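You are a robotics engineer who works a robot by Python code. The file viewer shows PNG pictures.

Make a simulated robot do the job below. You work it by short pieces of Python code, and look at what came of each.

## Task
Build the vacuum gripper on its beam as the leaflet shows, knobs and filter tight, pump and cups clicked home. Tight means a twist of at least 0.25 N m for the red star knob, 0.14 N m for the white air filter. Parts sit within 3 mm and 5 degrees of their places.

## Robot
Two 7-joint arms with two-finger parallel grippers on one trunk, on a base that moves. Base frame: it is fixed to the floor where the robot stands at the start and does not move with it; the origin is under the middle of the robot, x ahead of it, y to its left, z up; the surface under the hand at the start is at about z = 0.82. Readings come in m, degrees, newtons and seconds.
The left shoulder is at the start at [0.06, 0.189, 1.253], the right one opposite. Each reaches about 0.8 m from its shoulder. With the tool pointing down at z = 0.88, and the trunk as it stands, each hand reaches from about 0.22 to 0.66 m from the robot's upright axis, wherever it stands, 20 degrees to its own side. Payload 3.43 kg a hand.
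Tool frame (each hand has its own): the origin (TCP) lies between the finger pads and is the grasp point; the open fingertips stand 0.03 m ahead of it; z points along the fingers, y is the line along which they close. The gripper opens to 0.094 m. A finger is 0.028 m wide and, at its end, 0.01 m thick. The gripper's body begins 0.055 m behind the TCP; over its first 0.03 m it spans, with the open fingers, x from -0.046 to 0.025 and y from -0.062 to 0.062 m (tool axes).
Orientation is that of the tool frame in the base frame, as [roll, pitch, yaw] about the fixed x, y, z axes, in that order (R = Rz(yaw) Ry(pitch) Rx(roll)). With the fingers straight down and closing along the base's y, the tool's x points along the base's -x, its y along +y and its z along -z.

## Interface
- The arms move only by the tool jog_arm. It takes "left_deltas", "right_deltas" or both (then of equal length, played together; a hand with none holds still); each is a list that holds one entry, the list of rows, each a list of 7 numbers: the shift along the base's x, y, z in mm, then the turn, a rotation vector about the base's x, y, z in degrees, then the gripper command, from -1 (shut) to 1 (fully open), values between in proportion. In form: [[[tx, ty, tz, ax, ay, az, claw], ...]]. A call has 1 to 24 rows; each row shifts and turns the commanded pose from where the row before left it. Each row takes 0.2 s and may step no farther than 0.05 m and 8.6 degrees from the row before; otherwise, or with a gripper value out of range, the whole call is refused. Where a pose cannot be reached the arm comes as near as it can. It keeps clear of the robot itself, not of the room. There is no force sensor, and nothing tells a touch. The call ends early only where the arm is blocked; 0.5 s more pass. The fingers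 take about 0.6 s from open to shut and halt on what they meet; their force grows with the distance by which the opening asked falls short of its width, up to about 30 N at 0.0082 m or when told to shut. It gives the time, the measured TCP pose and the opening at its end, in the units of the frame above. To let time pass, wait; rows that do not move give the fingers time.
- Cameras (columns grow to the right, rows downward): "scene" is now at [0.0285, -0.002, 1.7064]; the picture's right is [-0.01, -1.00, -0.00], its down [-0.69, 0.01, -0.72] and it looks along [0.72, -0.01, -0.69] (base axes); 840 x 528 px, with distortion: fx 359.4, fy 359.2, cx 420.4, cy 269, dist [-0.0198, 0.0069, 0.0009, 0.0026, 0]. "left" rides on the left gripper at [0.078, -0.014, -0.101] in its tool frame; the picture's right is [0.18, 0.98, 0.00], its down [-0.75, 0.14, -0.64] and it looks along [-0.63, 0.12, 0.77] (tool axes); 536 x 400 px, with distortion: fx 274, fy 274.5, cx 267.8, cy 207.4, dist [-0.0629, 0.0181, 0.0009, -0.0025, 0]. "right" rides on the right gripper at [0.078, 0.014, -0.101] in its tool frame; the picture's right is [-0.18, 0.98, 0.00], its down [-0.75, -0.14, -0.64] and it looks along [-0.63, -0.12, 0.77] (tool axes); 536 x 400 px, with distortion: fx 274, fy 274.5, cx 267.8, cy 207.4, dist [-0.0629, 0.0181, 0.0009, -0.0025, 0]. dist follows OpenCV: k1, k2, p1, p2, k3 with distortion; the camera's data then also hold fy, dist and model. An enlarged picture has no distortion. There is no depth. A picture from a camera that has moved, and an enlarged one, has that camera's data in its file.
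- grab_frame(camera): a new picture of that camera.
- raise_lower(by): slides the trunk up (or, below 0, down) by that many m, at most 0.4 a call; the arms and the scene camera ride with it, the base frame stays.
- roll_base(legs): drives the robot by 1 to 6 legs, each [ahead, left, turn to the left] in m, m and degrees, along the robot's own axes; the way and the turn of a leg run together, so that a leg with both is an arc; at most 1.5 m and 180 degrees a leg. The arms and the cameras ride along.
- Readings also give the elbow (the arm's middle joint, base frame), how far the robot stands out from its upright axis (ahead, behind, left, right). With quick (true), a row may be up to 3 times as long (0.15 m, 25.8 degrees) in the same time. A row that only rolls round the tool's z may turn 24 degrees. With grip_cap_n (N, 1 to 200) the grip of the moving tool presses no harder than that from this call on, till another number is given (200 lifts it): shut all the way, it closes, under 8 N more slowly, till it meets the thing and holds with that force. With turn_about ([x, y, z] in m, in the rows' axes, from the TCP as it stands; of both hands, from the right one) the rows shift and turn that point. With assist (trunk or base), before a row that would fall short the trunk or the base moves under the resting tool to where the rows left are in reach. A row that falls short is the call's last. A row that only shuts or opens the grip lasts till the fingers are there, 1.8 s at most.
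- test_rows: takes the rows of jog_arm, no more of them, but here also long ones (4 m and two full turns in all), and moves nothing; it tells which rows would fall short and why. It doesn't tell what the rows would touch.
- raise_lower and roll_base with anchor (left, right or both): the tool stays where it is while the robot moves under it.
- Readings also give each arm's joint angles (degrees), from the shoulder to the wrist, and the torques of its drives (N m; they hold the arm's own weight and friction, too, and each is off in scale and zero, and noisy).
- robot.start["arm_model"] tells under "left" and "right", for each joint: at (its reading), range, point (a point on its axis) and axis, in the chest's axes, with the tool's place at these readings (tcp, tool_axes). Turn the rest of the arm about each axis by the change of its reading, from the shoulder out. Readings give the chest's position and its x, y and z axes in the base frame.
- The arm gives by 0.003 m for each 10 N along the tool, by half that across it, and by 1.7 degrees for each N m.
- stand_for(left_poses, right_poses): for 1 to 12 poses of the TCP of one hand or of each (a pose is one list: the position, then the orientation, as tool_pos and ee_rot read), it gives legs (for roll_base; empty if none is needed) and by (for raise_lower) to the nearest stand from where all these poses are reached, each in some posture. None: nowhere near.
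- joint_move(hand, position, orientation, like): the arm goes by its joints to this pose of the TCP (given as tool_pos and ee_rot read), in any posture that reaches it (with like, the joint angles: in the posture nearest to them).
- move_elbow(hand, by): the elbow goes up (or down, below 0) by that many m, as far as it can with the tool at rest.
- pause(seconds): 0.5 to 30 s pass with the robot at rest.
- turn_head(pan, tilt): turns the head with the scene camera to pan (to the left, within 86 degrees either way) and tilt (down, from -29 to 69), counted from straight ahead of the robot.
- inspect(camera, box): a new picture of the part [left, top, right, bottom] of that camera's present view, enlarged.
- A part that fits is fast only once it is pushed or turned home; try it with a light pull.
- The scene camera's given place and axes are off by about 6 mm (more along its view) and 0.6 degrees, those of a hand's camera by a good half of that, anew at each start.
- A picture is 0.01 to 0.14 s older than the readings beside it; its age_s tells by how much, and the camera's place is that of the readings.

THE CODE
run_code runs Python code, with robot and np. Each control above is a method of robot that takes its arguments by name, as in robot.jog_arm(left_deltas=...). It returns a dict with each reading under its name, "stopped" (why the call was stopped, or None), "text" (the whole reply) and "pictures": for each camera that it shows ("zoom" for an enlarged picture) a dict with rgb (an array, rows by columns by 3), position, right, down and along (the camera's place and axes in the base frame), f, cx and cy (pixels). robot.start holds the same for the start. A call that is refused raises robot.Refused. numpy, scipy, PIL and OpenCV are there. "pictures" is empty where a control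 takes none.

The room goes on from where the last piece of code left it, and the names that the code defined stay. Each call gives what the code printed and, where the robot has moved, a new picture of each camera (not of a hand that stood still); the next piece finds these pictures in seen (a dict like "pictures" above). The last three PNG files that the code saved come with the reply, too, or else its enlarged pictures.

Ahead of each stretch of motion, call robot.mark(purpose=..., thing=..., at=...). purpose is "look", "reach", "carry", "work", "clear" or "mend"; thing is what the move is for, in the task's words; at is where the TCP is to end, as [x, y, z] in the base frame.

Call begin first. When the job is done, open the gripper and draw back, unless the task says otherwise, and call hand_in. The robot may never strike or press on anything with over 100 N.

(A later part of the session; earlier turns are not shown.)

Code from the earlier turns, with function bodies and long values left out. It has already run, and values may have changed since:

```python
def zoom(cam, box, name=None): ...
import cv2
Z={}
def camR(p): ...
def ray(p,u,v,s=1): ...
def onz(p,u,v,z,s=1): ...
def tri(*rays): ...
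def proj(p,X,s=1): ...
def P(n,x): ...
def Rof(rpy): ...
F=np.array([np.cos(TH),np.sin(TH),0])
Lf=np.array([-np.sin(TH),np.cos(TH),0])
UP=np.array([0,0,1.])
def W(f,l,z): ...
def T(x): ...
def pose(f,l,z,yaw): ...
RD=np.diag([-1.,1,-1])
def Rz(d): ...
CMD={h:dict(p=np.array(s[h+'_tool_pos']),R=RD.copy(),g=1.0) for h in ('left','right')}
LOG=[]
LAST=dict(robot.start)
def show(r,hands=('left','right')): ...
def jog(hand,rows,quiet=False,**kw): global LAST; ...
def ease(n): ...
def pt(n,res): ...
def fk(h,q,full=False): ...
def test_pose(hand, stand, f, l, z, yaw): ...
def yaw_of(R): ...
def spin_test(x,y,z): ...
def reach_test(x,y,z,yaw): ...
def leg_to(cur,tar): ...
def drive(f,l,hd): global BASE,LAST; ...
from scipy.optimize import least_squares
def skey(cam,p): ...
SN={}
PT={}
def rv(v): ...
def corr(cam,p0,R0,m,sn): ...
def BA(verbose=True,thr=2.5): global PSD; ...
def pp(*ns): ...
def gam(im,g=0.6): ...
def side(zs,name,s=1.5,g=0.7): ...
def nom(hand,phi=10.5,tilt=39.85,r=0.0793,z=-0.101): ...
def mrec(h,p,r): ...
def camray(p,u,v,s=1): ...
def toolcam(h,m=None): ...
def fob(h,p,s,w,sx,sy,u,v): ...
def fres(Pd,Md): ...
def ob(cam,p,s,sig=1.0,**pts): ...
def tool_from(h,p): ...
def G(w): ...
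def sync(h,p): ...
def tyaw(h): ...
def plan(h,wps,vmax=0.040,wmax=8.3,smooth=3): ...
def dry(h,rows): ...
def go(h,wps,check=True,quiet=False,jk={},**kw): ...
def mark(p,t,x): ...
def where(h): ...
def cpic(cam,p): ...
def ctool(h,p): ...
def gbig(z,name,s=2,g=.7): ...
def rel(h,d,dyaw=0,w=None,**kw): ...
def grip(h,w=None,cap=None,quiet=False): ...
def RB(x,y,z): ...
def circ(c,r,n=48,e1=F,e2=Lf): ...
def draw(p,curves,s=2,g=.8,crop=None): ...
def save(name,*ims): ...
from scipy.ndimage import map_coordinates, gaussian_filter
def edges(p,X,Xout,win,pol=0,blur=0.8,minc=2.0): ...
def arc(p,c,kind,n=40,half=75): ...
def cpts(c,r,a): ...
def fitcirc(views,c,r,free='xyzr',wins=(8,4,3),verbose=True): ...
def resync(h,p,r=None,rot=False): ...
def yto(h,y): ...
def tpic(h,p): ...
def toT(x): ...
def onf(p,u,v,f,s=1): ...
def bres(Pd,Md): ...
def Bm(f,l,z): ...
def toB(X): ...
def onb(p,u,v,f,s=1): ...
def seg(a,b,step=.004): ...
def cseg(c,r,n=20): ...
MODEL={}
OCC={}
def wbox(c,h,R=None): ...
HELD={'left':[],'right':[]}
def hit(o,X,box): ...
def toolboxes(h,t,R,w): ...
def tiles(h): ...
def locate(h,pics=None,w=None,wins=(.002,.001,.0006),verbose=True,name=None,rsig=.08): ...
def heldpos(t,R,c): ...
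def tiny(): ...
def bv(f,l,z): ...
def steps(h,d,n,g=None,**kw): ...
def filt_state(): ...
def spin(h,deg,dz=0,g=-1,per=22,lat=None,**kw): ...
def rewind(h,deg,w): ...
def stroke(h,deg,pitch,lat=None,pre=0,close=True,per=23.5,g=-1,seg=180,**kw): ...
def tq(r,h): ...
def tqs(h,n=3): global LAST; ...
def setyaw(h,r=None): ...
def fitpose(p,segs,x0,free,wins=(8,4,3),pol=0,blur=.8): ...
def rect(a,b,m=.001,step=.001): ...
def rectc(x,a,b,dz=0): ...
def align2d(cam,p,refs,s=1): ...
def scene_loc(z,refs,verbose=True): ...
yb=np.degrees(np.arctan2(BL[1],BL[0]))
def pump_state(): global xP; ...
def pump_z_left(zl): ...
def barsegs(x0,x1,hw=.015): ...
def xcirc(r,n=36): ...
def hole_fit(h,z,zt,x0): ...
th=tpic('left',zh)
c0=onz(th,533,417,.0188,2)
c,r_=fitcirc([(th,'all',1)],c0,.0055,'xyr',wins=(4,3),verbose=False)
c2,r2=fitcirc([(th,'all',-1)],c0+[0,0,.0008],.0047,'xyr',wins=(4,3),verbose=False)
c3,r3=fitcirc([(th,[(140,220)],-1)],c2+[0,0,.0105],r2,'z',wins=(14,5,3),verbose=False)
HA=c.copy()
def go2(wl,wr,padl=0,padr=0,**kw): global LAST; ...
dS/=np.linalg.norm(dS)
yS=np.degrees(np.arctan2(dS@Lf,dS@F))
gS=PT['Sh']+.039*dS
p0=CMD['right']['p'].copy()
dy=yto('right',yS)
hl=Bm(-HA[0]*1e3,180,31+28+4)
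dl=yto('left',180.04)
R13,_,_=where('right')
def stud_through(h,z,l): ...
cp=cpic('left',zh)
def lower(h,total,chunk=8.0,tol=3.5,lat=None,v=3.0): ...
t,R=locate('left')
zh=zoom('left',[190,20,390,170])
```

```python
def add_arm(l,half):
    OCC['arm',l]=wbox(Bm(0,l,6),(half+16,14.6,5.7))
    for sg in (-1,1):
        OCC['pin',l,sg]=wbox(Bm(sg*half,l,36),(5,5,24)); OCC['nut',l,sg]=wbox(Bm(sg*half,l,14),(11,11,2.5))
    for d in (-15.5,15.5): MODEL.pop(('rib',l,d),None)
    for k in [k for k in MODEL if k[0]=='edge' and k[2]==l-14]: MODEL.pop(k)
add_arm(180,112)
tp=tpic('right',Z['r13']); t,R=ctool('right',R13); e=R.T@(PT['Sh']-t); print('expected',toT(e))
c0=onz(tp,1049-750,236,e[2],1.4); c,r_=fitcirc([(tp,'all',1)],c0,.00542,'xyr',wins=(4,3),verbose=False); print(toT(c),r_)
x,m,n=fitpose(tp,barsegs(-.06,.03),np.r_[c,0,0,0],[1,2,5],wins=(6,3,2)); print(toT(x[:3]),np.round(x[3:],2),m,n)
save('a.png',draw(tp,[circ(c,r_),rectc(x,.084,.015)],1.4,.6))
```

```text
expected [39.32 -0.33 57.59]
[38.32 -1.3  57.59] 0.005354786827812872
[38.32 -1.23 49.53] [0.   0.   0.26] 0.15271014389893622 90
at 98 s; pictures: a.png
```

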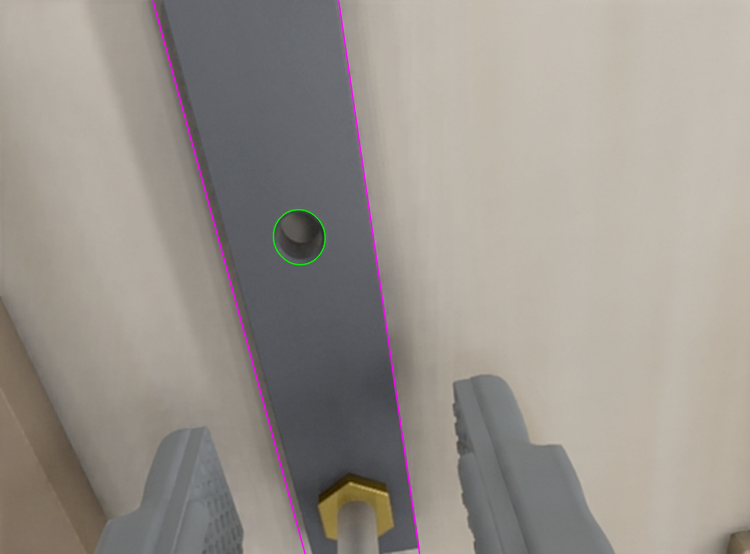

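```python
mark('clear','long cross arm',W(.50,.19,1.01))
r=jog('left',[[0,0,0,0,0,0,G(.046)]],quiet=True); HELD['left']=[]
p0=CMD['left']['p'].copy()
CMD['right']['p']=t.copy(); CMD['right']['R']=Rz(yaw_of(R))@RD
g=t+R@np.array([0,-.0014,.0373]); mark('reach','short cross arm',g)
r=go2([(p0+UP*.075,0,None,.025),(p0+UP*.085+Lf*.03,0,None),(W(.50,.19,1.01),0,.032)],[(g,-.3,None,.008)])
r=grip('right'); R14,t,R=where('right')
zh=zoom('right',[210,55,300,123]); th=tpic('right',zh); HS,r_=fitcirc([(th,'all',1)],[.0383,0,.0198],.00542,'xyr',wins=(16,6,3),verbose=False); print(toT(HS),r_)
save('a.png',draw(th,[circ(HS,r_)],1,.6))
```

```text
every row is in reach
t 102.2 stopped None
left pos [0.532  0.0676 1.0119] T [0.5022 0.1882 1.0119] err mm [ 1.7 -2.3  1.9] rot err [-0.46  0.22 -0.04] w 0.0321
   q [46.9, 37.5, 13.5, 107.3, 0.4, 22.0, 119.1] tq [0.21, -9.25, -6.0, -2.9, 0.08, -0.09, 0.07]
right pos [ 0.6157 -0.674   0.8545] T [ 0.7542 -0.5143  0.8545] err mm [ 1.4 -0.3  2.1] rot err [-0.1   0.02 -0.01] w 0.0481
   q [15.3, 66.8, 7.4, 103.7, 1.7, 2.0, -93.8] tq [0.4, -11.0, -5.81, -0.48, -0.09, 0.04, -0.11]
t 102.8 stopped None
right pos [ 0.6154 -0.6739  0.854 ] T [ 0.7539 -0.5143  0.854 ] err mm [ 1.1 -0.2  1.6] rot err [-0.07  0.12 -0.11] w 0.0296
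   q [15.3, 66.9, 7.4, 103.6, 1.2, 2.1, -93.2] tq [0.51, -11.64, -5.84, -0.18, -0.07, -0.08, -0.18]
right cam-tool T [ 753.5 -514.   853.4] minus cmd (T) [0.7 0.4 1. ] rot [ 0.1   0.04 -0.13] yaw 89.88
[39.59 -0.   19.8 ] 0.005352766911973849
at 103 s; pictures: scene, right, left, a.png
```

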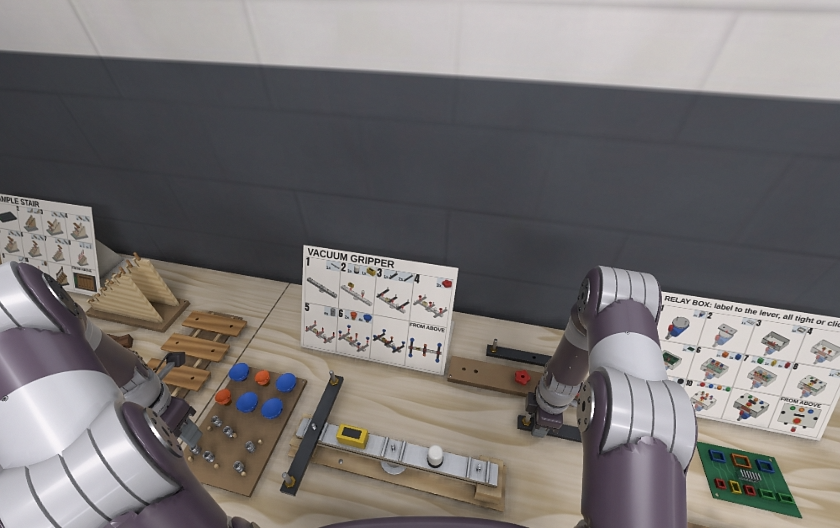

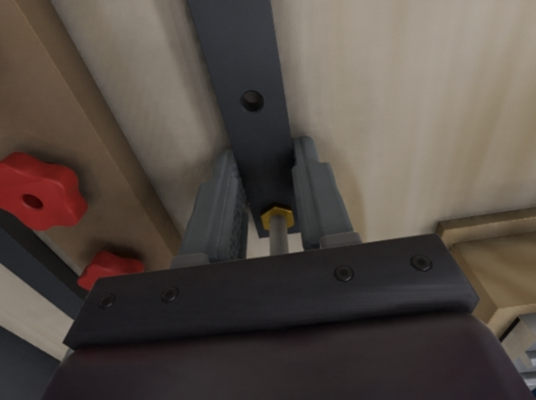

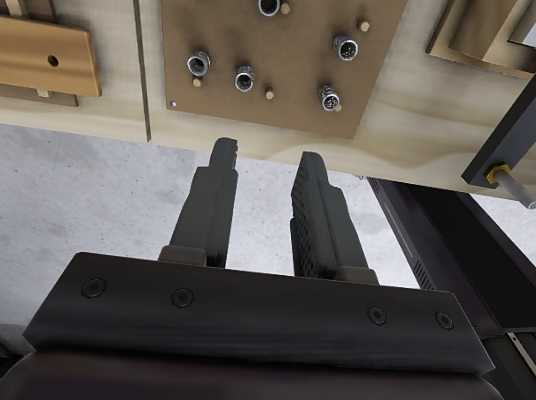

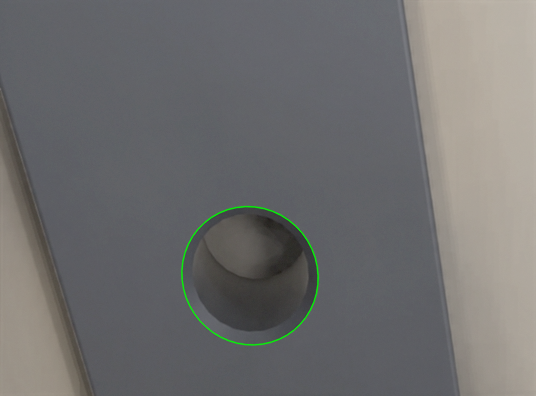

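```python
HS,r_=fitcirc([(th,'all',1)],HS,.0054,'xyz',wins=(3,3),verbose=False); print(toT(HS))
HELD['right']=[((HS[0]*1e3,0,27),(86,16.5,8)),((HS[0]*1e3-68,0,-5),(12,12,27)),((HS[0]*1e3+68,0,-5),(6,6,25))]
p0=CMD['right']['p'].copy(); hov=Bm(-HS[0]*1e3+1,0,HS[2]*1e3+12+28+4); dy=yto('right',180.04)
mark('carry','short cross arm',Bm(-HS[0]*1e3,0,33))
r=go('right',[(p0+UP*.05,0,None,.025),(p0+UP*.145-.02*F+.03*Lf,dy*.2,None),(hov+UP*.045,dy,None),(hov,dy,None,.015)])
t,R=locate('right')
zh=zoom('right',[210,60,300,128]); th=tpic('right',zh); HS,r_=fitcirc([(th,'all',1)],HS,.0054,'xyz',wins=(8,4,3),verbose=False); print(toT(HS),'hole B',toB(heldpos(t,R,HS)))
cp=cpic('right',zh); save('a.png',draw(cp,[circ(Bm(0,0,28),.003),circ(Bm(0,0,27),.004),circ(heldpos(t,R,HS+[0,0,.012]),.0046)],2,.6,crop=(heldpos(t,R,HS),220)))
```

```text
[39.24 -0.12 20.88]
t 107.8 stopped None
right pos [ 0.503  -0.3242  0.9588] T [ 0.5641 -0.1998  0.9588] err mm [2.4 0.4 1.1] rot err [0.05 0.19 0.06] w 0.0296
   q [-48.4, 46.3, 9.7, 115.3, -0.1, 8.5, -118.3] tq [0.73, -10.72, -6.04, -0.91, -0.16, -0.12, -0.14]
locate right tool B [-39.55   0.89  64.73] sn [-0.93  0.19 -1.23] [-0.01  0.01 -0.04] sd [0.26 0.45 0.22] n 36 inl 1.0 cmd B [-38.24  -0.    64.88] yaw -179.98 tilt [-0.16  0.13]
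[39.33 -0.04 20.65] hole B [-0.28  0.99 43.97]
at 108 s; pictures: scene, right, a.png
```

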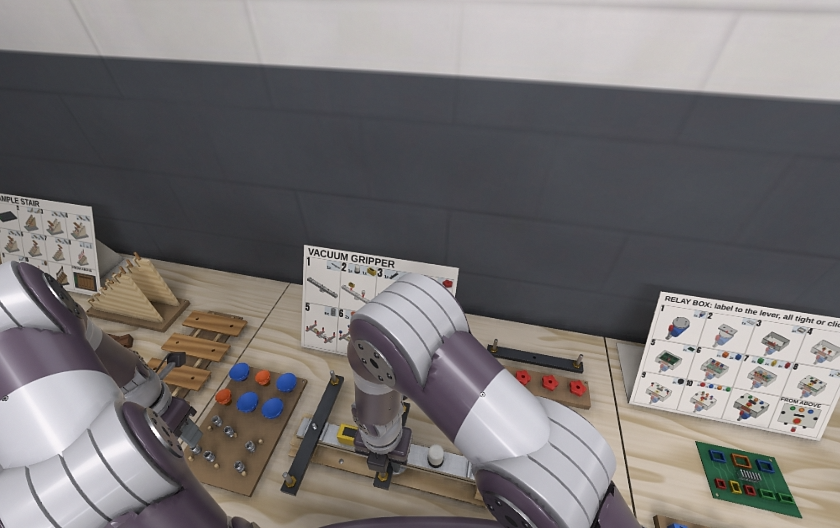

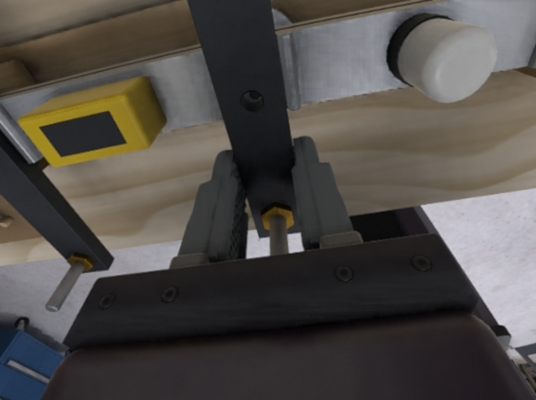

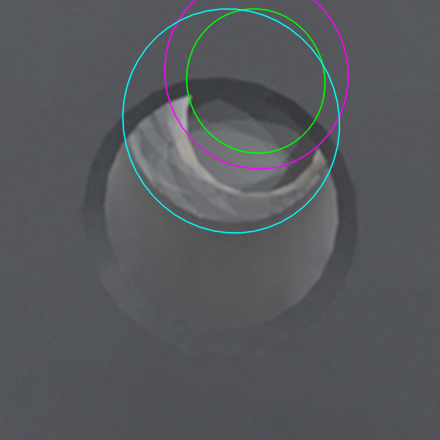

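```python
c,r_=fitcirc([(cp,[(125,235)],0)],Bm(-1.7,0,28),.003,'xy',wins=(4,3)); print('stud seems at',toB(c))
# pump label and filter ring as marks, from the left camera pictures taken at the left stud
zl_=LOG[-1]['r']['pictures'].keys(); 
Lk=[e for e in LOG if e['hand']=='left' and 'left' in e['r']['pictures'] and skey('left',e['r']['pictures']['left']) in SN][-3:]
for e in Lk:
    q=cpic('left',e['r']['pictures']['left']); x,m,n=fitpose(q,rect(.0199,.00885),np.r_[Bm(0,90,37),0,0,yb],[0,1,2,5],wins=(4,2,2),blur=.5); print('label',toB(x[:3]),round(x[5]-yb,2),m,n)
for i,s_ in enumerate(rect(.0199,.00885,.001,.002)): MODEL['label',i]=(s_[0]@Rz(yb).T+Bm(0,90,36.5),s_[1]@Rz(yb).T,None)
OCC['pump']=wbox(Bm(0,90,18),(31,15.5,18))
a_=np.linspace(0,2*np.pi,40,endpoint=False)
for i,a in enumerate(a_):
    nrm=np.cos(a)*F+np.sin(a)*Lf; MODEL['fring',i]=((Bm(0,-90,14)+.0155*nrm)[None],np.cross(UP,nrm)[None],nrm)
OCC['filter']=wbox(Bm(0,-90,23),(10.5,10.5,23)); OCC['filter2']=wbox(Bm(0,-90,32),(16,16,14))
k_=skey('right',zh); SN[k_][:3]+=Bm(0,0,28)-c
t,R=locate('right',name='a.png',wins=(.001,.0006)); print('hole B',toB(heldpos(t,R,HS)))
```

```text
circ T [ 598.41 -200.3   920.8 ] r 3.0 med px 0.12 n 22
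stud seems at [-1.65  0.43 28.  ]
locate right tool B [-38.22   0.59  63.82] sn [ 0.25 -0.32 -2.07] [-0.05 -0.02 -0.03] sd [0.2  0.21 0.14] n 123 inl 0.85 cmd B [-38.24  -0.    64.88] yaw -179.97 tilt [-0.12  0.09]
hole B [ 1.06  0.68 43.08]
at 108 s; pictures: a.png
```

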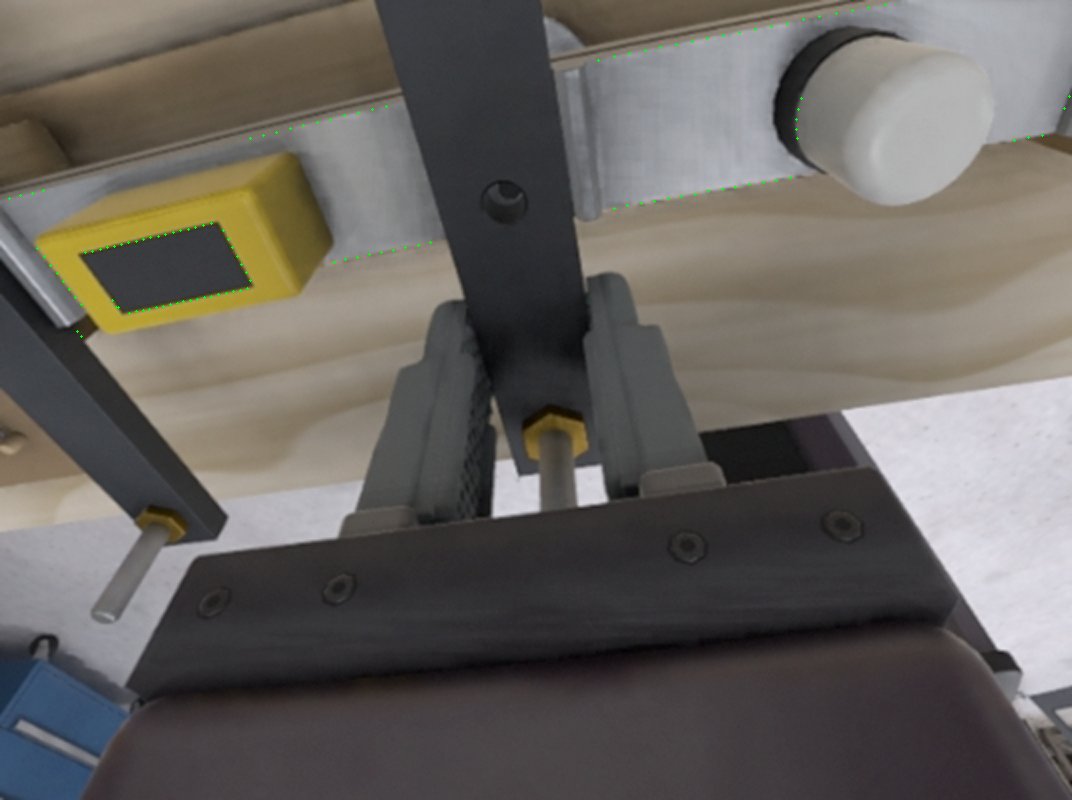

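```python
r=steps('right',bv(-1.1,-.65,-2.2),2)
t,R=locate('right'); print('hole B',toB(heldpos(t,R,HS)))
zh=zoom('right',[210,60,300,128]); cp=cpic('right',zh); save('a.png',draw(cp,[circ(Bm(0,0,28),.003),circ(Bm(0,0,27),.004),circ(heldpos(t,R,HS+[0,0,.012]),.0046)],2,.6,crop=(heldpos(t,R,HS),200)))
```

```text
t 108.3 stopped None
right pos [ 0.5005 -0.3252  0.9571] T [ 0.5619 -0.2013  0.9571] err mm [ 1.1 -0.3  1.6] rot err [-0.05  0.22  0.06] w 0.0296
   q [-48.5, 46.4, 10.0, 115.5, -0.2, 8.1, -118.2] tq [0.81, -10.94, -6.16, -0.74, -0.08, -0.06, -0.18]
locate right tool B [-41.19  -0.52  62.44] sn [-0.11  0.13 -1.03] [-0.08  0.02  0.05] sd [0.23 0.27 0.14] n 61 inl 0.8 cmd B [-39.34  -0.65  62.68] yaw -179.96 tilt [-0.06 -0.09]
hole B [-1.89 -0.48 41.75]
at 108 s; pictures: scene, a.png
```

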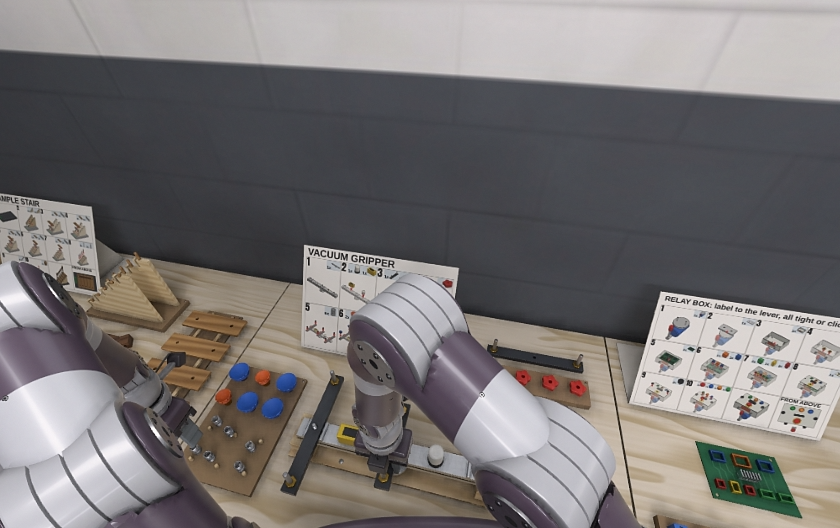

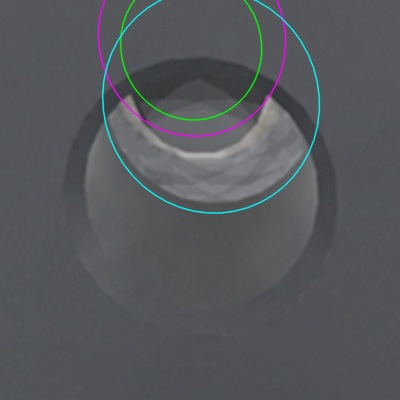

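```python
def coarse(h,pics,w,rng=.0035,step=.00035):
    k=skey(h,pics[0]); x=SN.get(k,np.zeros(6)).copy(); x[:3]=[0,0,-.001]; x[3:]=0; SN[k]=x
    X=np.concatenate([m[0] for m in MODEL.values()]); D=np.concatenate([m[1] for m in MODEL.values()])
    N=np.concatenate([np.tile(np.zeros(3) if m[2] is None else m[2],(len(m[0]),1)) for m in MODEL.values()])
    t,R=ctool(h,pics[0]); o=cpic(h,pics[0])['position']; Rc=camR(cpic(h,pics[0]))
    vis=(((X-o)@Rc[:,2])>.03)&((np.linalg.norm(N,axis=1)==0)|(((o-X)*N).sum(1)>0.15*np.linalg.norm(o-X,axis=1)))
    for b in list(OCC.values())+toolboxes(h,t,R,w): vis&=~hit(o,X,b)
    gr=np.arange(-rng,rng+1e-9,step); Gd=np.stack(np.meshgrid(gr,gr,gr,indexing='ij'),-1).reshape(-1,3); score=np.zeros(len(Gd)); used=np.zeros(len(X),bool)
    for p in pics:
        cp=cpic(h,p); uv=proj(cp,X); H,Wd=p['rgb'].shape[:2]
        m=vis&~used&(uv[:,0]>8)&(uv[:,0]<Wd-8)&(uv[:,1]>8)&(uv[:,1]<H-8)
        if not m.any(): continue
        used|=m; Xm=X[m]; u=uv[m]; tg=proj(cp,Xm+1e-4*D[m])-u; nn=np.stack([tg[:,1],-tg[:,0]],1); nn/=np.linalg.norm(nn,axis=1)[:,None]
        J=np.stack([((proj(cp,Xm-1e-4*e_)-u)*nn).sum(1)/1e-4 for e_ in np.eye(3)],1)
        im=gaussian_filter(np.log(p['rgb'].astype(float)+20),(1.2,1.2,0)); ts=np.arange(-60,60.1,.5); Pp=u[:,None]+ts[None,:,None]*nn[:,None]
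        V=np.stack([map_coordinates(im[...,c],[Pp[...,1],Pp[...,0]],order=1,mode='nearest') for c in range(3)],-1)
        g=np.linalg.norm(np.gradient(V,axis=1),axis=2); g=np.tanh(g/.05)
        idx=np.clip(np.round((Gd@J.T+60)*2).astype(int),0,len(ts)-1); score+=g[np.arange(len(Xm))[None],idx].sum(1)
    score-=0.5*((Gd/.0015)**2).sum(1)*0.6
    x[:3]+=Gd[score.argmax()]; SN[k]=x
_loc=locate
def locate(h,name=None,**kw):
    pics=tiles(h); w=1e3*LAST[h+'_width']; coarse(h,pics,w); return _loc(h,pics,w,wins=(.0008,.0006),name=name,**kw)
t,R=locate('right'); print('hole B',toB(heldpos(t,R,HS))); tiny()
```

```text
locate right tool B [-39.85  -0.49  62.37] sn [ 1.16 -0.1  -1.05] [-0.09 -0.02  0.07] sd [0.19 0.21 0.11] n 131 inl 0.92 cmd B [-39.34  -0.65  62.68] yaw -179.94 tilt [-0.03 -0.09]
hole B [-0.53 -0.44 41.7 ]
at 108 s; pictures: t.png
```

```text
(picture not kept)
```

```python
r=jog('right',[list(bv(.5,.4,-.5))+[0,0,0,-1]],quiet=True)
r=lower('right',29.2+1.5,10.3,v=4)
t,R=locate('right'); print('hole B',toB(heldpos(t,R,HS))); tiny()
```

```text
down 10.3 lag 0.1 tq [1.41, -10.28, -5.56, 0.0, 0.0, 0.33, -0.03]
down 20.6 lag 0.5 tq [0.58, -10.76, -6.17, -0.87, 0.02, -0.1, -0.19]
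down 30.7 lag 3.0 tq [0.17, -7.9, -3.64, 0.41, 0.53, 0.39, -0.31]
locate right tool B [-39.14  -0.36  33.79] sn [-0.13 -0.53 -2.67] [-0.02  0.04  0.01] sd [0.15 0.19 0.12] n 127 inl 0.67 cmd B [-38.84  -0.25  31.48] yaw -179.94 tilt [0.34 0.05]
hole B [ 0.3  -0.25 13.37]
at 112 s; pictures: scene, right, t.png
```

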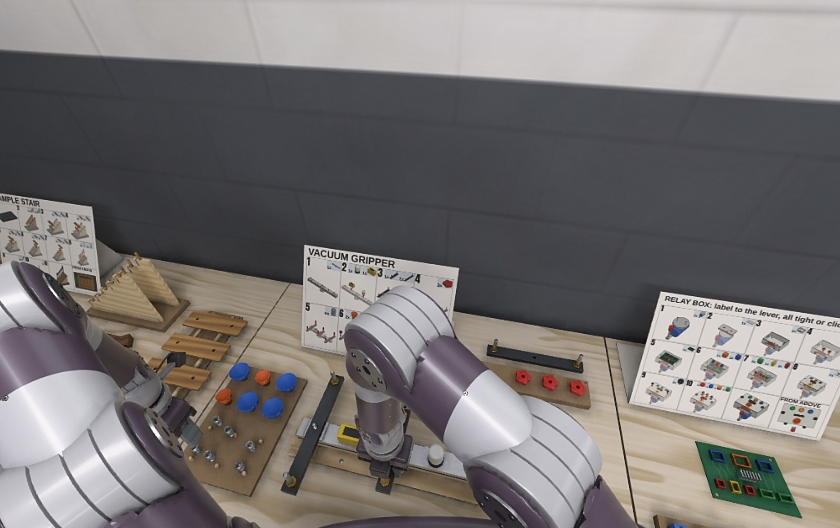

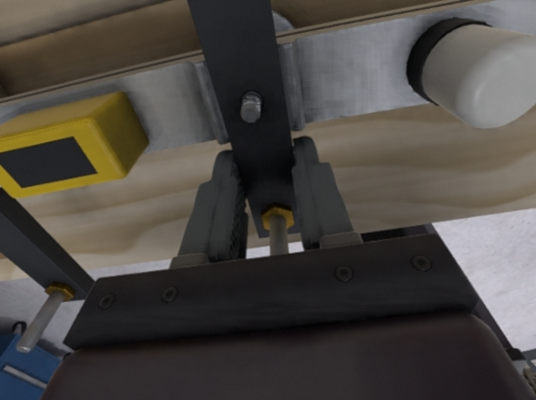

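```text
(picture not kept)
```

```python
mark('clear','short cross arm',Bm(-39,0,110))
r=jog('right',[[0,0,1.5,0,0,0,-1],[0,0,0,0,0,0,G(.047)]],quiet=True); HELD['right']=[]
zq=zoom('right',[210,70,300,138]); t,R=locate('right'); cp=cpic('right',zq); print('arm edges',toB(fitpose(cp,barsegs(-.012,.012),np.r_[Bm(0,0,12),0,0,yb-90],[0,1,2],wins=(8,4,3))[0][:3]))
add_arm(0,68)
dB=PT['Blt']-PT['Brt']; dB[2]=0; dB/=np.linalg.norm(dB); yB=np.degrees(np.arctan2(dB@Lf,dB@F)); print(yB)
gB=(PT['Blt']+PT['Brt'])/2+.042*dB; gB[2]=.852; p0=CMD['right']['p'].copy(); dy=yto('right',yB)
mark('reach','long cross arm',gB)
r=go('right',[(p0+UP*.085,0,None,.03),(W(.80,-.41,1.0),dy,None),(np.r_[gB[:2],.945],dy,None),(np.r_[gB[:2],.90],dy,None,.025)])
R15,t,R=where('right'); Z['r15']=zoom('right',[170,0,370,200])
tp=tpic('right',Z['r15']); e=R.T@(np.r_[((PT['Blt']+PT['Brt'])/2)[:2],.8323]-t); print('expected',toT(e))
c,r_=fitcirc([(tp,'all',1)],e,.0054,'xy',wins=(12,5,3),verbose=False); print(toT(c))
x,m,n=fitpose(tp,[seg([-.06,.015,0],[.03,.015,0],.002)],np.r_[c,0,0,0],[1,5],wins=(6,3,2)); print(toT(x[:3]),np.round(x[3:],2),m,n)
save('a.png',draw(tp,[circ(c,r_),rectc(x,.128,.015)],1.2,.6))
```

```text
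locate right tool B [-39.46  -1.49  32.07] sn [ 0.51  0.1  -2.39] [ 0.06 -0.03  0.05] sd [0.15 0.18 0.12] n 122 inl 0.74 cmd B [-38.84  -0.25  32.98] yaw -179.9 tilt [-0.29 -0.17]
numpy/_core/fromnumeric.py:3860: RuntimeWarning: Mean of empty slice.
  return _methods._mean(a, axis=axis, dtype=dtype,
numpy/_core/_methods.py:144: RuntimeWarning: invalid value encountered in scalar divide
  ret = ret.dtype.type(ret / rcount)
arm edges [-6845107.      -8079.86    38079.38]
90.19417037748235
t 117.6 stopped None
right pos [ 0.8117 -0.6689  0.9011] T [ 0.9438 -0.4642  0.9011] err mm [ 0.2 -1.7  1.1] rot err [ 0.1  -0.02  0.01] w 0.0467
   q [9.3, 85.0, -5.1, 52.3, 0.2, 47.6, -86.4] tq [0.35, -14.23, -8.72, -3.45, -0.09, 0.01, -0.1]
right cam-tool T [ 945.  -463.7  902.1] minus cmd (T) [ 1.7 -1.1  2.1] rot [ 0.13 -0.15 -0.11] yaw 90.08
expected [41.11  1.8  69.73]
[41.7   1.36 69.73]
[41.7   0.85 69.73] [0.   0.   0.16] 0.053919397434482846 45
at 118 s; pictures: scene, right, a.png
```

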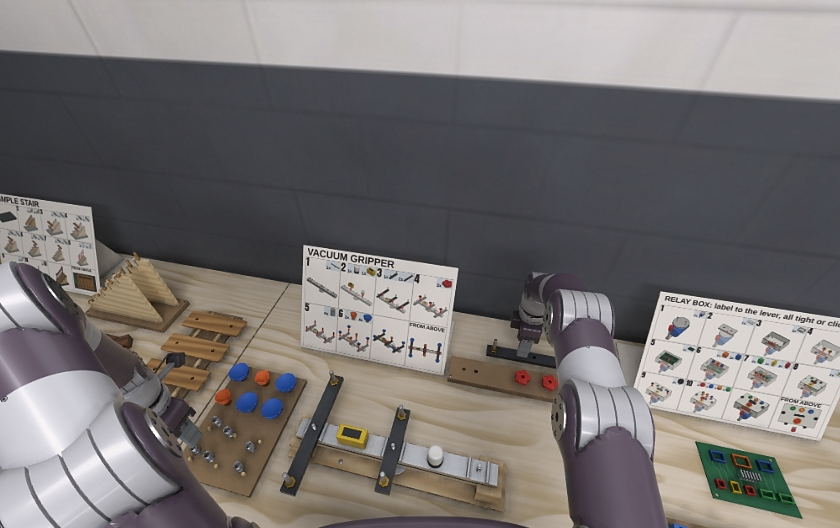

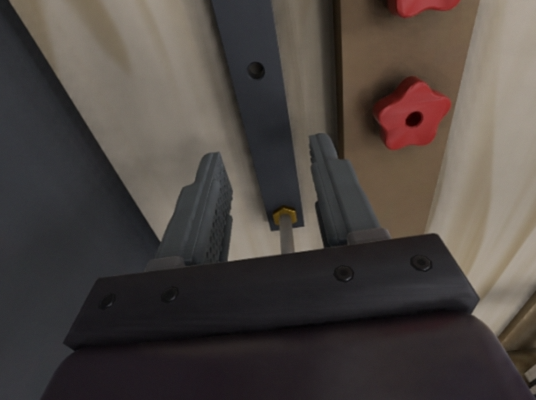

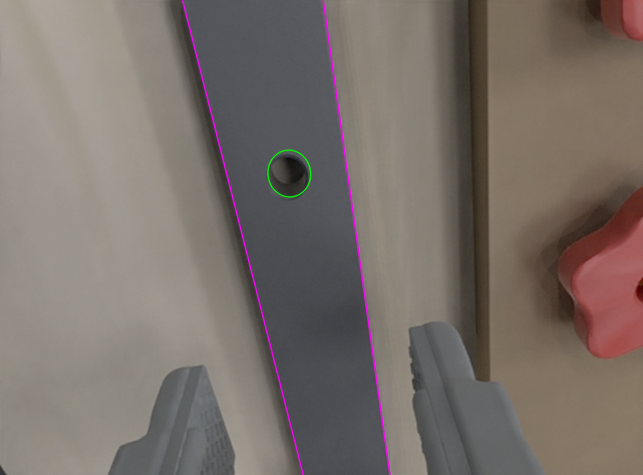

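```python
Z['r15k']=zoom('right',[355,65,470,160])
CMD['right']['p']=t.copy(); CMD['right']['R']=Rz(yaw_of(R))@RD
g=t+R@np.array([0,.0011,.0487]); mark('reach','long cross arm',g)
r=go('right',[(g,-.1,None)],vmax=.014,smooth=2,quiet=True)
r=grip('right'); R16,t,R=where('right')
zh=zoom('right',[210,60,300,128]); th=tpic('right',zh); HB,r_=fitcirc([(th,'all',1)],[.0417,0,.0205],.0054,'xy',wins=(18,6,3),verbose=False); HB,r_=fitcirc([(th,'all',1)],HB,.0054,'xyz',wins=(3,3),verbose=False); print(toT(HB))
save('a.png',draw(th,[circ(HB,r_)],1,.6),Z['r15k']['rgb'])
```

```text
t 119.6 stopped None
right pos [ 0.8113 -0.6682  0.853 ] T [ 0.9433 -0.4636  0.853 ] err mm [-0.7  0.1 -0.4] rot err [0.   0.   0.22] w 0.0298
   q [9.3, 95.0, -6.0, 42.3, 0.1, 48.6, -86.4] tq [0.7, -14.49, -8.71, -3.71, -0.41, -0.18, -0.05]
right cam-tool T [ 943.  -463.1  852.6] minus cmd (T) [-1.   0.5 -0.9] rot [ 0.23 -0.16  0.03] yaw 90.02
[41.79 -0.07 19.27]
at 120 s; pictures: scene, right, a.png
```

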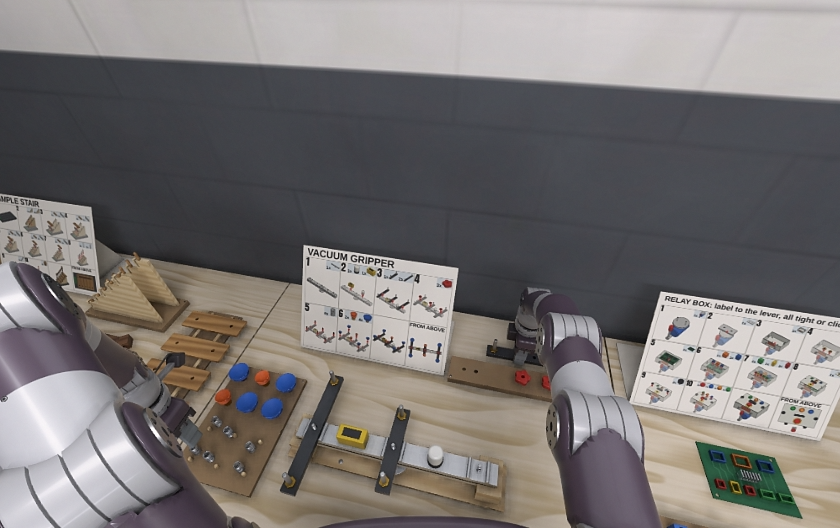

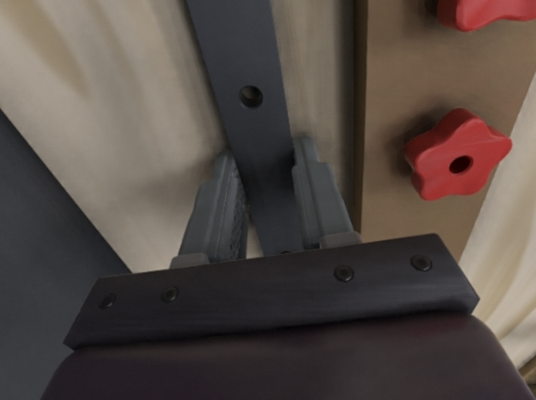

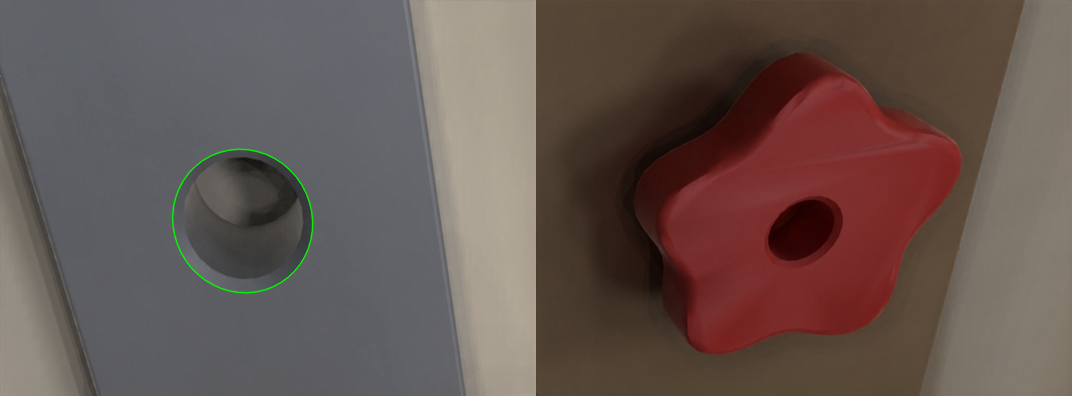

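```python
HELD['right']=[((HB[0]*1e3,0,26),(128,16.5,8)),((HB[0]*1e3-112,0,-5),(12,12,27)),((HB[0]*1e3+112,0,-5),(6,6,25))]
p0=CMD['right']['p'].copy(); hov=Bm(-HB[0]*1e3,-180,HB[2]*1e3+12+28+4.5); dy=yto('right',180.04)
mark('carry','long cross arm',Bm(-HB[0]*1e3,-180,32))
wps=[(p0+UP*.06,0,None,.022),(p0+UP*.115-.06*F,0,None),(W(.66,-.41,.99),dy,None),(hov+UP*.03,dy,None),(hov,dy,None,.015)]
r=go('right',wps)
t,R=locate('right')
zh=zoom('right',[210,60,300,128]); th=tpic('right',zh); HB,r_=fitcirc([(th,'all',1)],HB,.0054,'xyz',wins=(8,4,3),verbose=False); print(toT(HB),'hole B',toB(heldpos(t,R,HB)))
cp=cpic('right',zh); save('a.png',draw(cp,[circ(Bm(0,-180,28),.003),circ(Bm(0,-180,27),.004),circ(heldpos(t,R,HB+[0,0,.012]),.0046)],2,.6,crop=(heldpos(t,R,HB),200)))
```

```text
t 124.7 stopped None
right pos [ 0.4554 -0.4984  0.9551] T [ 0.5578 -0.3803  0.9551] err mm [-0.2  0.5 -1.5] rot err [0.14 0.17 0.16] w 0.0295
   q [-24.3, 33.5, 30.0, 133.8, -0.6, -17.4, -142.1] tq [0.33, -7.79, -4.07, 1.6, -0.27, 0.1, -0.09]
locate right tool B [ -43.79 -179.98   60.01] sn [-0.39 -1.08 -1.91] [0.   0.01 0.05] sd [0.22 0.21 0.17] n 98 inl 0.89 cmd B [ -41.79 -180.     63.77] yaw -179.87 tilt [-0.29  0.1 ]
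[41.83 -0.08 19.27] hole B [  -2.06 -179.77   40.53]
at 125 s; pictures: scene, right, a.png
```

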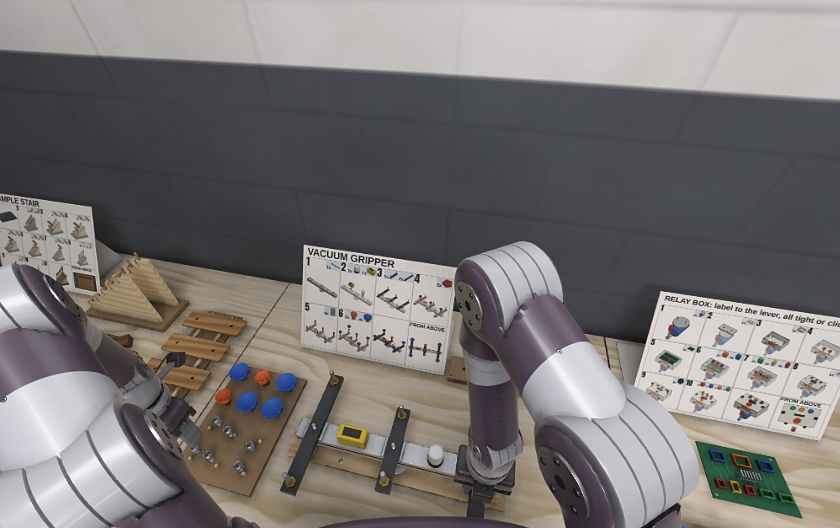

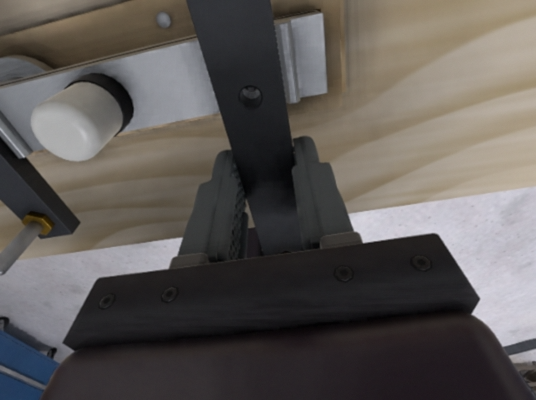

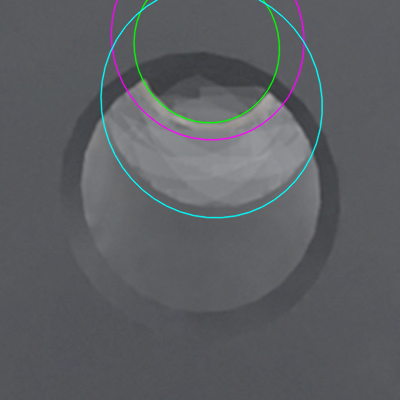

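```python
r=steps('right',bv(2.1,-.2,0),2)
t,R=locate('right'); print('hole B',toB(heldpos(t,R,HB)))
zh=zoom('right',[210,60,300,128]); cp=cpic('right',zh); save('a.png',draw(cp,[circ(Bm(0,-180,28),.003),circ(Bm(0,-180,27),.004),circ(heldpos(t,R,HB+[0,0,.012]),.0046)],2,.6,crop=(heldpos(t,R,HB),200)))
```

```text
t 126.2 stopped None
right pos [ 0.4575 -0.4996  0.9554] T [ 0.5602 -0.381   0.9554] err mm [-0.1 -0.  -1.2] rot err [0.12 0.07 0.16] w 0.0295
   q [-23.6, 33.5, 29.9, 133.7, -0.6, -17.2, -142.8] tq [0.71, -7.48, -4.49, 0.79, 0.07, -0.11, -0.2]
locate right tool B [ -41.47 -180.8    59.96] sn [-0.2  -0.61 -2.41] [0.01 0.02 0.03] sd [0.22 0.21 0.17] n 112 inl 0.85 cmd B [ -39.69 -180.2    63.77] yaw -179.81 tilt [-0.24  0.16]
hole B [   0.28 -180.52   40.51]
at 126 s; pictures: scene, a.png
```

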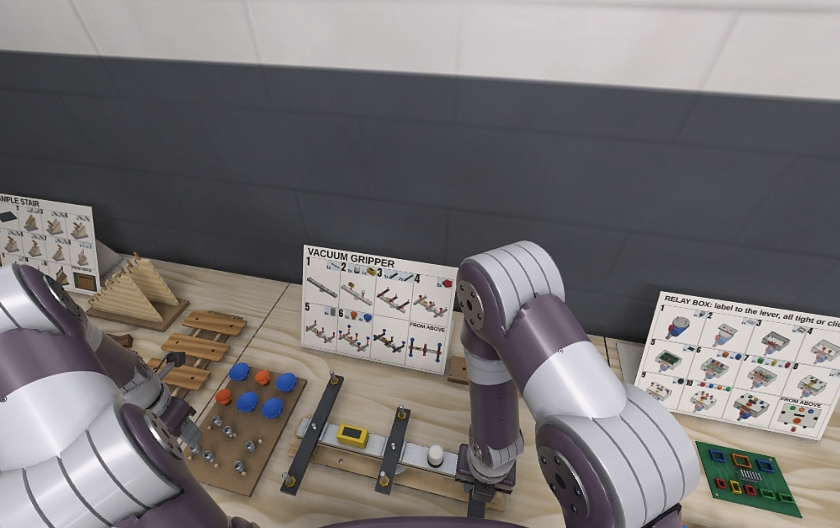

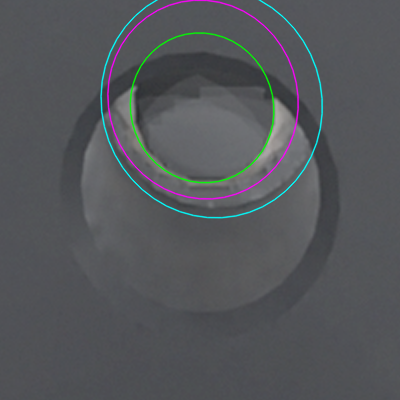

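```python
r=jog('right',[list(bv(-.2,.4,-.3))+[0,0,-.15,-1]],quiet=True)
r=lower('right',28.5+1.0,10,v=4)
t,R=locate('right'); print('hole B',toB(heldpos(t,R,HB))); tiny()
```

```text
down 10 lag 0.5 tq [0.64, -7.98, -4.18, 1.17, -0.02, -0.22, -0.16]
down 20 lag 0.2 tq [0.17, -7.83, -4.27, 1.36, 0.07, -0.24, -0.1]
down 29.5 lag 1.1 tq [0.74, -6.62, -4.02, 0.76, -0.2, 0.06, -0.07]
locate right tool B [ -42.38 -180.55   32.19] sn [-0.09  0.31 -1.86] [0.04 0.04 0.04] sd [0.16 0.17 0.14] n 112 inl 0.77 cmd B [ -39.89 -179.8    33.97] yaw -179.76 tilt [0.06 0.11]
hole B [  -0.53 -180.25   12.96]
at 129 s; pictures: scene, right, t.png
```

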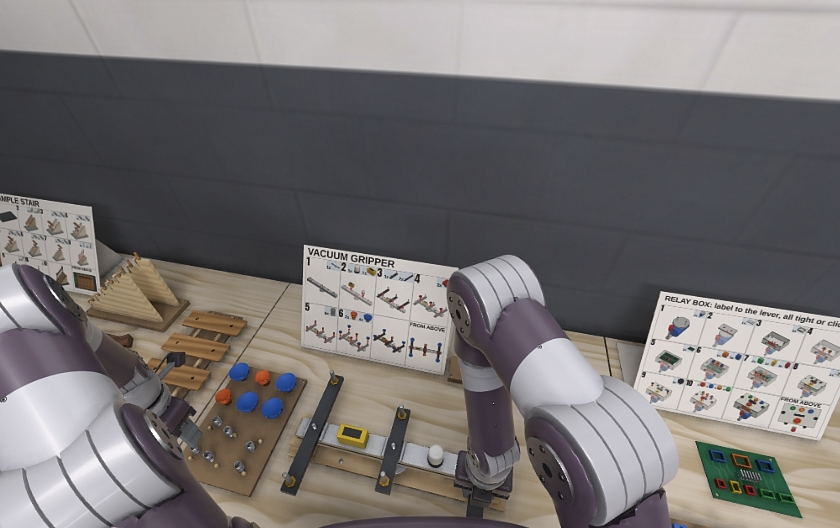

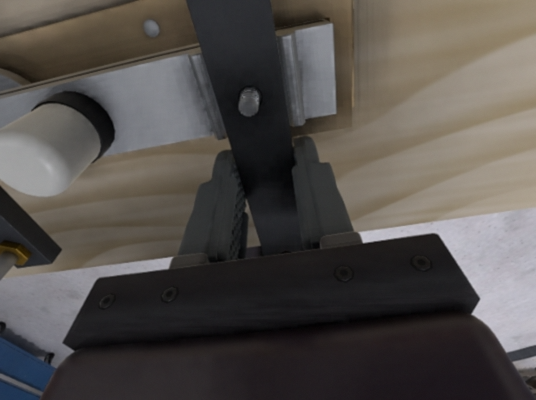

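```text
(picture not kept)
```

```python
def redmask(p):
    im=p['rgb'].astype(float)+4; return cv2.GaussianBlur((im[...,0]-1.0*im[...,1])/(im.sum(2)),(0,0),.7)
def starR(a,R0,A,B=0): return R0+A*np.cos(5*a)+B*np.cos(10*a)
def starpts(c,phi,sh,n=120):
    a=np.linspace(0,2*np.pi,n,endpoint=False); rr=starR(a,*sh); return c+rr[:,None]*np.stack([np.cos(a+phi),np.sin(a+phi),0*a],1)
def star_contour(p,c,thr=.25):
    m=(redmask(p)>thr).astype(np.uint8); m=cv2.morphologyEx(m,cv2.MORPH_CLOSE,np.ones((5,5),np.uint8)); cs_,_=cv2.findContours(m,cv2.RETR_EXTERNAL,cv2.CHAIN_APPROX_NONE)
    u=proj(p,c)[0]; cs_=[q[:,0].astype(float) for q in cs_ if len(q)>60]; return min(cs_,key=lambda q:np.linalg.norm(q.mean(0)-u))
def star_top(p,c,zdn=1):
    """far-side outline points, put on the plane of the top"""
    q=star_contour(p,c)[::3]; X=np.array([onz(p,u,v,c[2]) for u,v in q]); d=(c-p['position'])[:2]; d/=np.linalg.norm(d)
    r_=(X-c)[:,:2]; H,Wd=p['rgb'].shape[:2]; return X[((r_@d)/np.linalg.norm(r_,axis=1)>0.25)&(q[:,0]>2)&(q[:,1]>2)&(q[:,0]<Wd-3)&(q[:,1]<H-3)]
KN={}
for n,views in (('k1',[('right','r15k'),('right','r7_tray'),('right','r2_tray'),('right','r8k'),('scene','s7_tray'),('scene','s2_tray')]),('k2',[('scene','s7_tray'),('scene','s2_tray')]),('k3',[('scene','s7_tray'),('scene','s2_tray')])):
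    c=PT[n]-UP*.001; X=np.vstack([star_top(cpic(a,Z[b]),c) for a,b in views])-c; rr=np.linalg.norm(X[:,:2],axis=1); aa=np.arctan2(X[:,1],X[:,0])
    best=min((least_squares(lambda x:(starR(aa-x[0],*x[1:])-rr)*1e3,[ph,.02,.002,0],loss='cauchy',f_scale=.4,x_scale=[.1,1e-3,1e-3,1e-3],bounds=([-9,.01,0,-.002],[9,.03,.01,.002])) for ph in (0,.4,.8)),key=lambda s_:s_.cost)
    KN[n]=best.x; print(n,toT(T(PT[n])),'lobe at table deg',np.round((np.degrees(best.x[0])+13.3)%72,1),toT(best.x[1:]),np.median(np.abs(best.fun)).round(2))
cp=cpic('right',Z['r15k']); SH=KN['k1'][1:]
save('a.png',draw(cp,[starpts(PT['k1']-UP*.001,KN['k1'][0],SH),starpts(PT['k1']-UP*.012,KN['k1'][0],SH)],1.2),draw(cpic('scene',Z['s7_tray']),[starpts(PT['k2']-UP*.001,KN['k2'][0],SH),starpts(PT['k2']-UP*.012,KN['k2'][0],SH)],4,crop=(PT['k2'],230)))
```

```text
k1 [ 859.54 -470.76  858.64] lobe at table deg 54.2 [18.59  2.21  0.04] 0.24
k2 [ 859.45 -538.39  858.41] lobe at table deg 53.9 [18.49  2.22 -0.07] 0.21
k3 [ 860.03 -606.86  857.81] lobe at table deg 54.6 [18.2   2.33  0.04] 0.16
at 129 s; pictures: a.png
```

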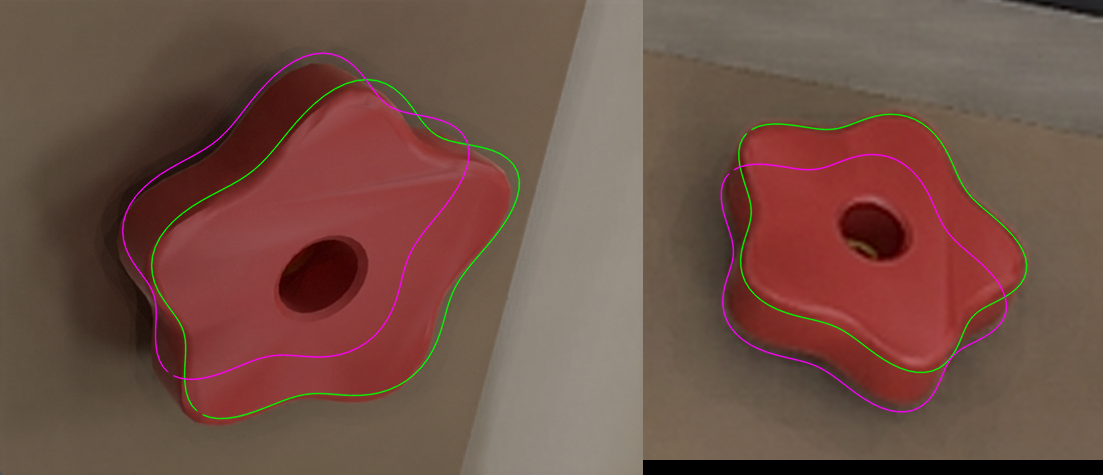

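```python
mark('clear','long cross arm',Bm(-40,-180,110))
r=jog('right',[[0,0,0,0,0,0,G(.047)]],quiet=True); HELD['right']=[]; add_arm(-180,112)
def knob_fit(zt,c0=None,free='xy'):
    z=zoom('right',[205,75,335,215]); tp=tpic('right',z); c0=np.array([0,0,zt]) if c0 is None else c0
    # the dark bore first, then the rim of its chamfer
    im=gaussian_filter(z['rgb'][...,0].astype(float),5); u=proj(tp,c0)[0]; yy,xx=np.mgrid[:im.shape[0],:im.shape[1]]
    im[(xx-u[0])**2+(yy-u[1])**2>32**2]=999; return z,tp
def hover_knob(n,first):
    p0=CMD['right']['p'].copy(); k=PT[n]; dy=first
    mark('reach','red star knob',np.r_[k[:2],.877])
    return p0,k
p0=CMD['right']['p'].copy(); k=W(.8596,-.6066,.8585); dy=yto('right',90)
mark('reach','red star knob',np.r_[k[:2],.877])
r=go('right',[(p0+UP*.075,0,None,.03),(W(.76,-.53,.99),dy*.8,.056),(np.r_[k[:2],.935],dy,.056),(np.r_[k[:2],.90],dy,.056,.02)])
R17,t,R=where('right'); z=zoom('right',[205,75,335,200]); tp=tpic('right',z); e=R.T@(k-t); print('expected',toT(e))
Z['r17']=z; save('a.png',draw(tp,[circ(e,.0055),circ(e+[0,0,.0008],.0046),starpts(e+[0,0,.001],0,SH)],1.5))
```

```text
t 134.7 stopped None
right pos [ 0.696  -0.7888  0.8995] T [ 0.8588 -0.6075  0.8995] err mm [-1.  -0.7 -0.5] rot err [ 0.1  -0.02  0.1 ] w 0.0559
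   q [26.2, 66.4, 9.0, 75.7, 0.5, 28.8, -103.5] tq [0.44, -12.92, -7.48, -2.32, -0.18, -0.03, -0.11]
right cam-tool T [ 857.6 -607.1  899.8] minus cmd (T) [-2.  -0.5 -0.2] rot [ 0.22 -0.17  0.05] yaw 90.05
expected [-0.33 -1.92 41.28]
at 135 s; pictures: scene, right, a.png
```

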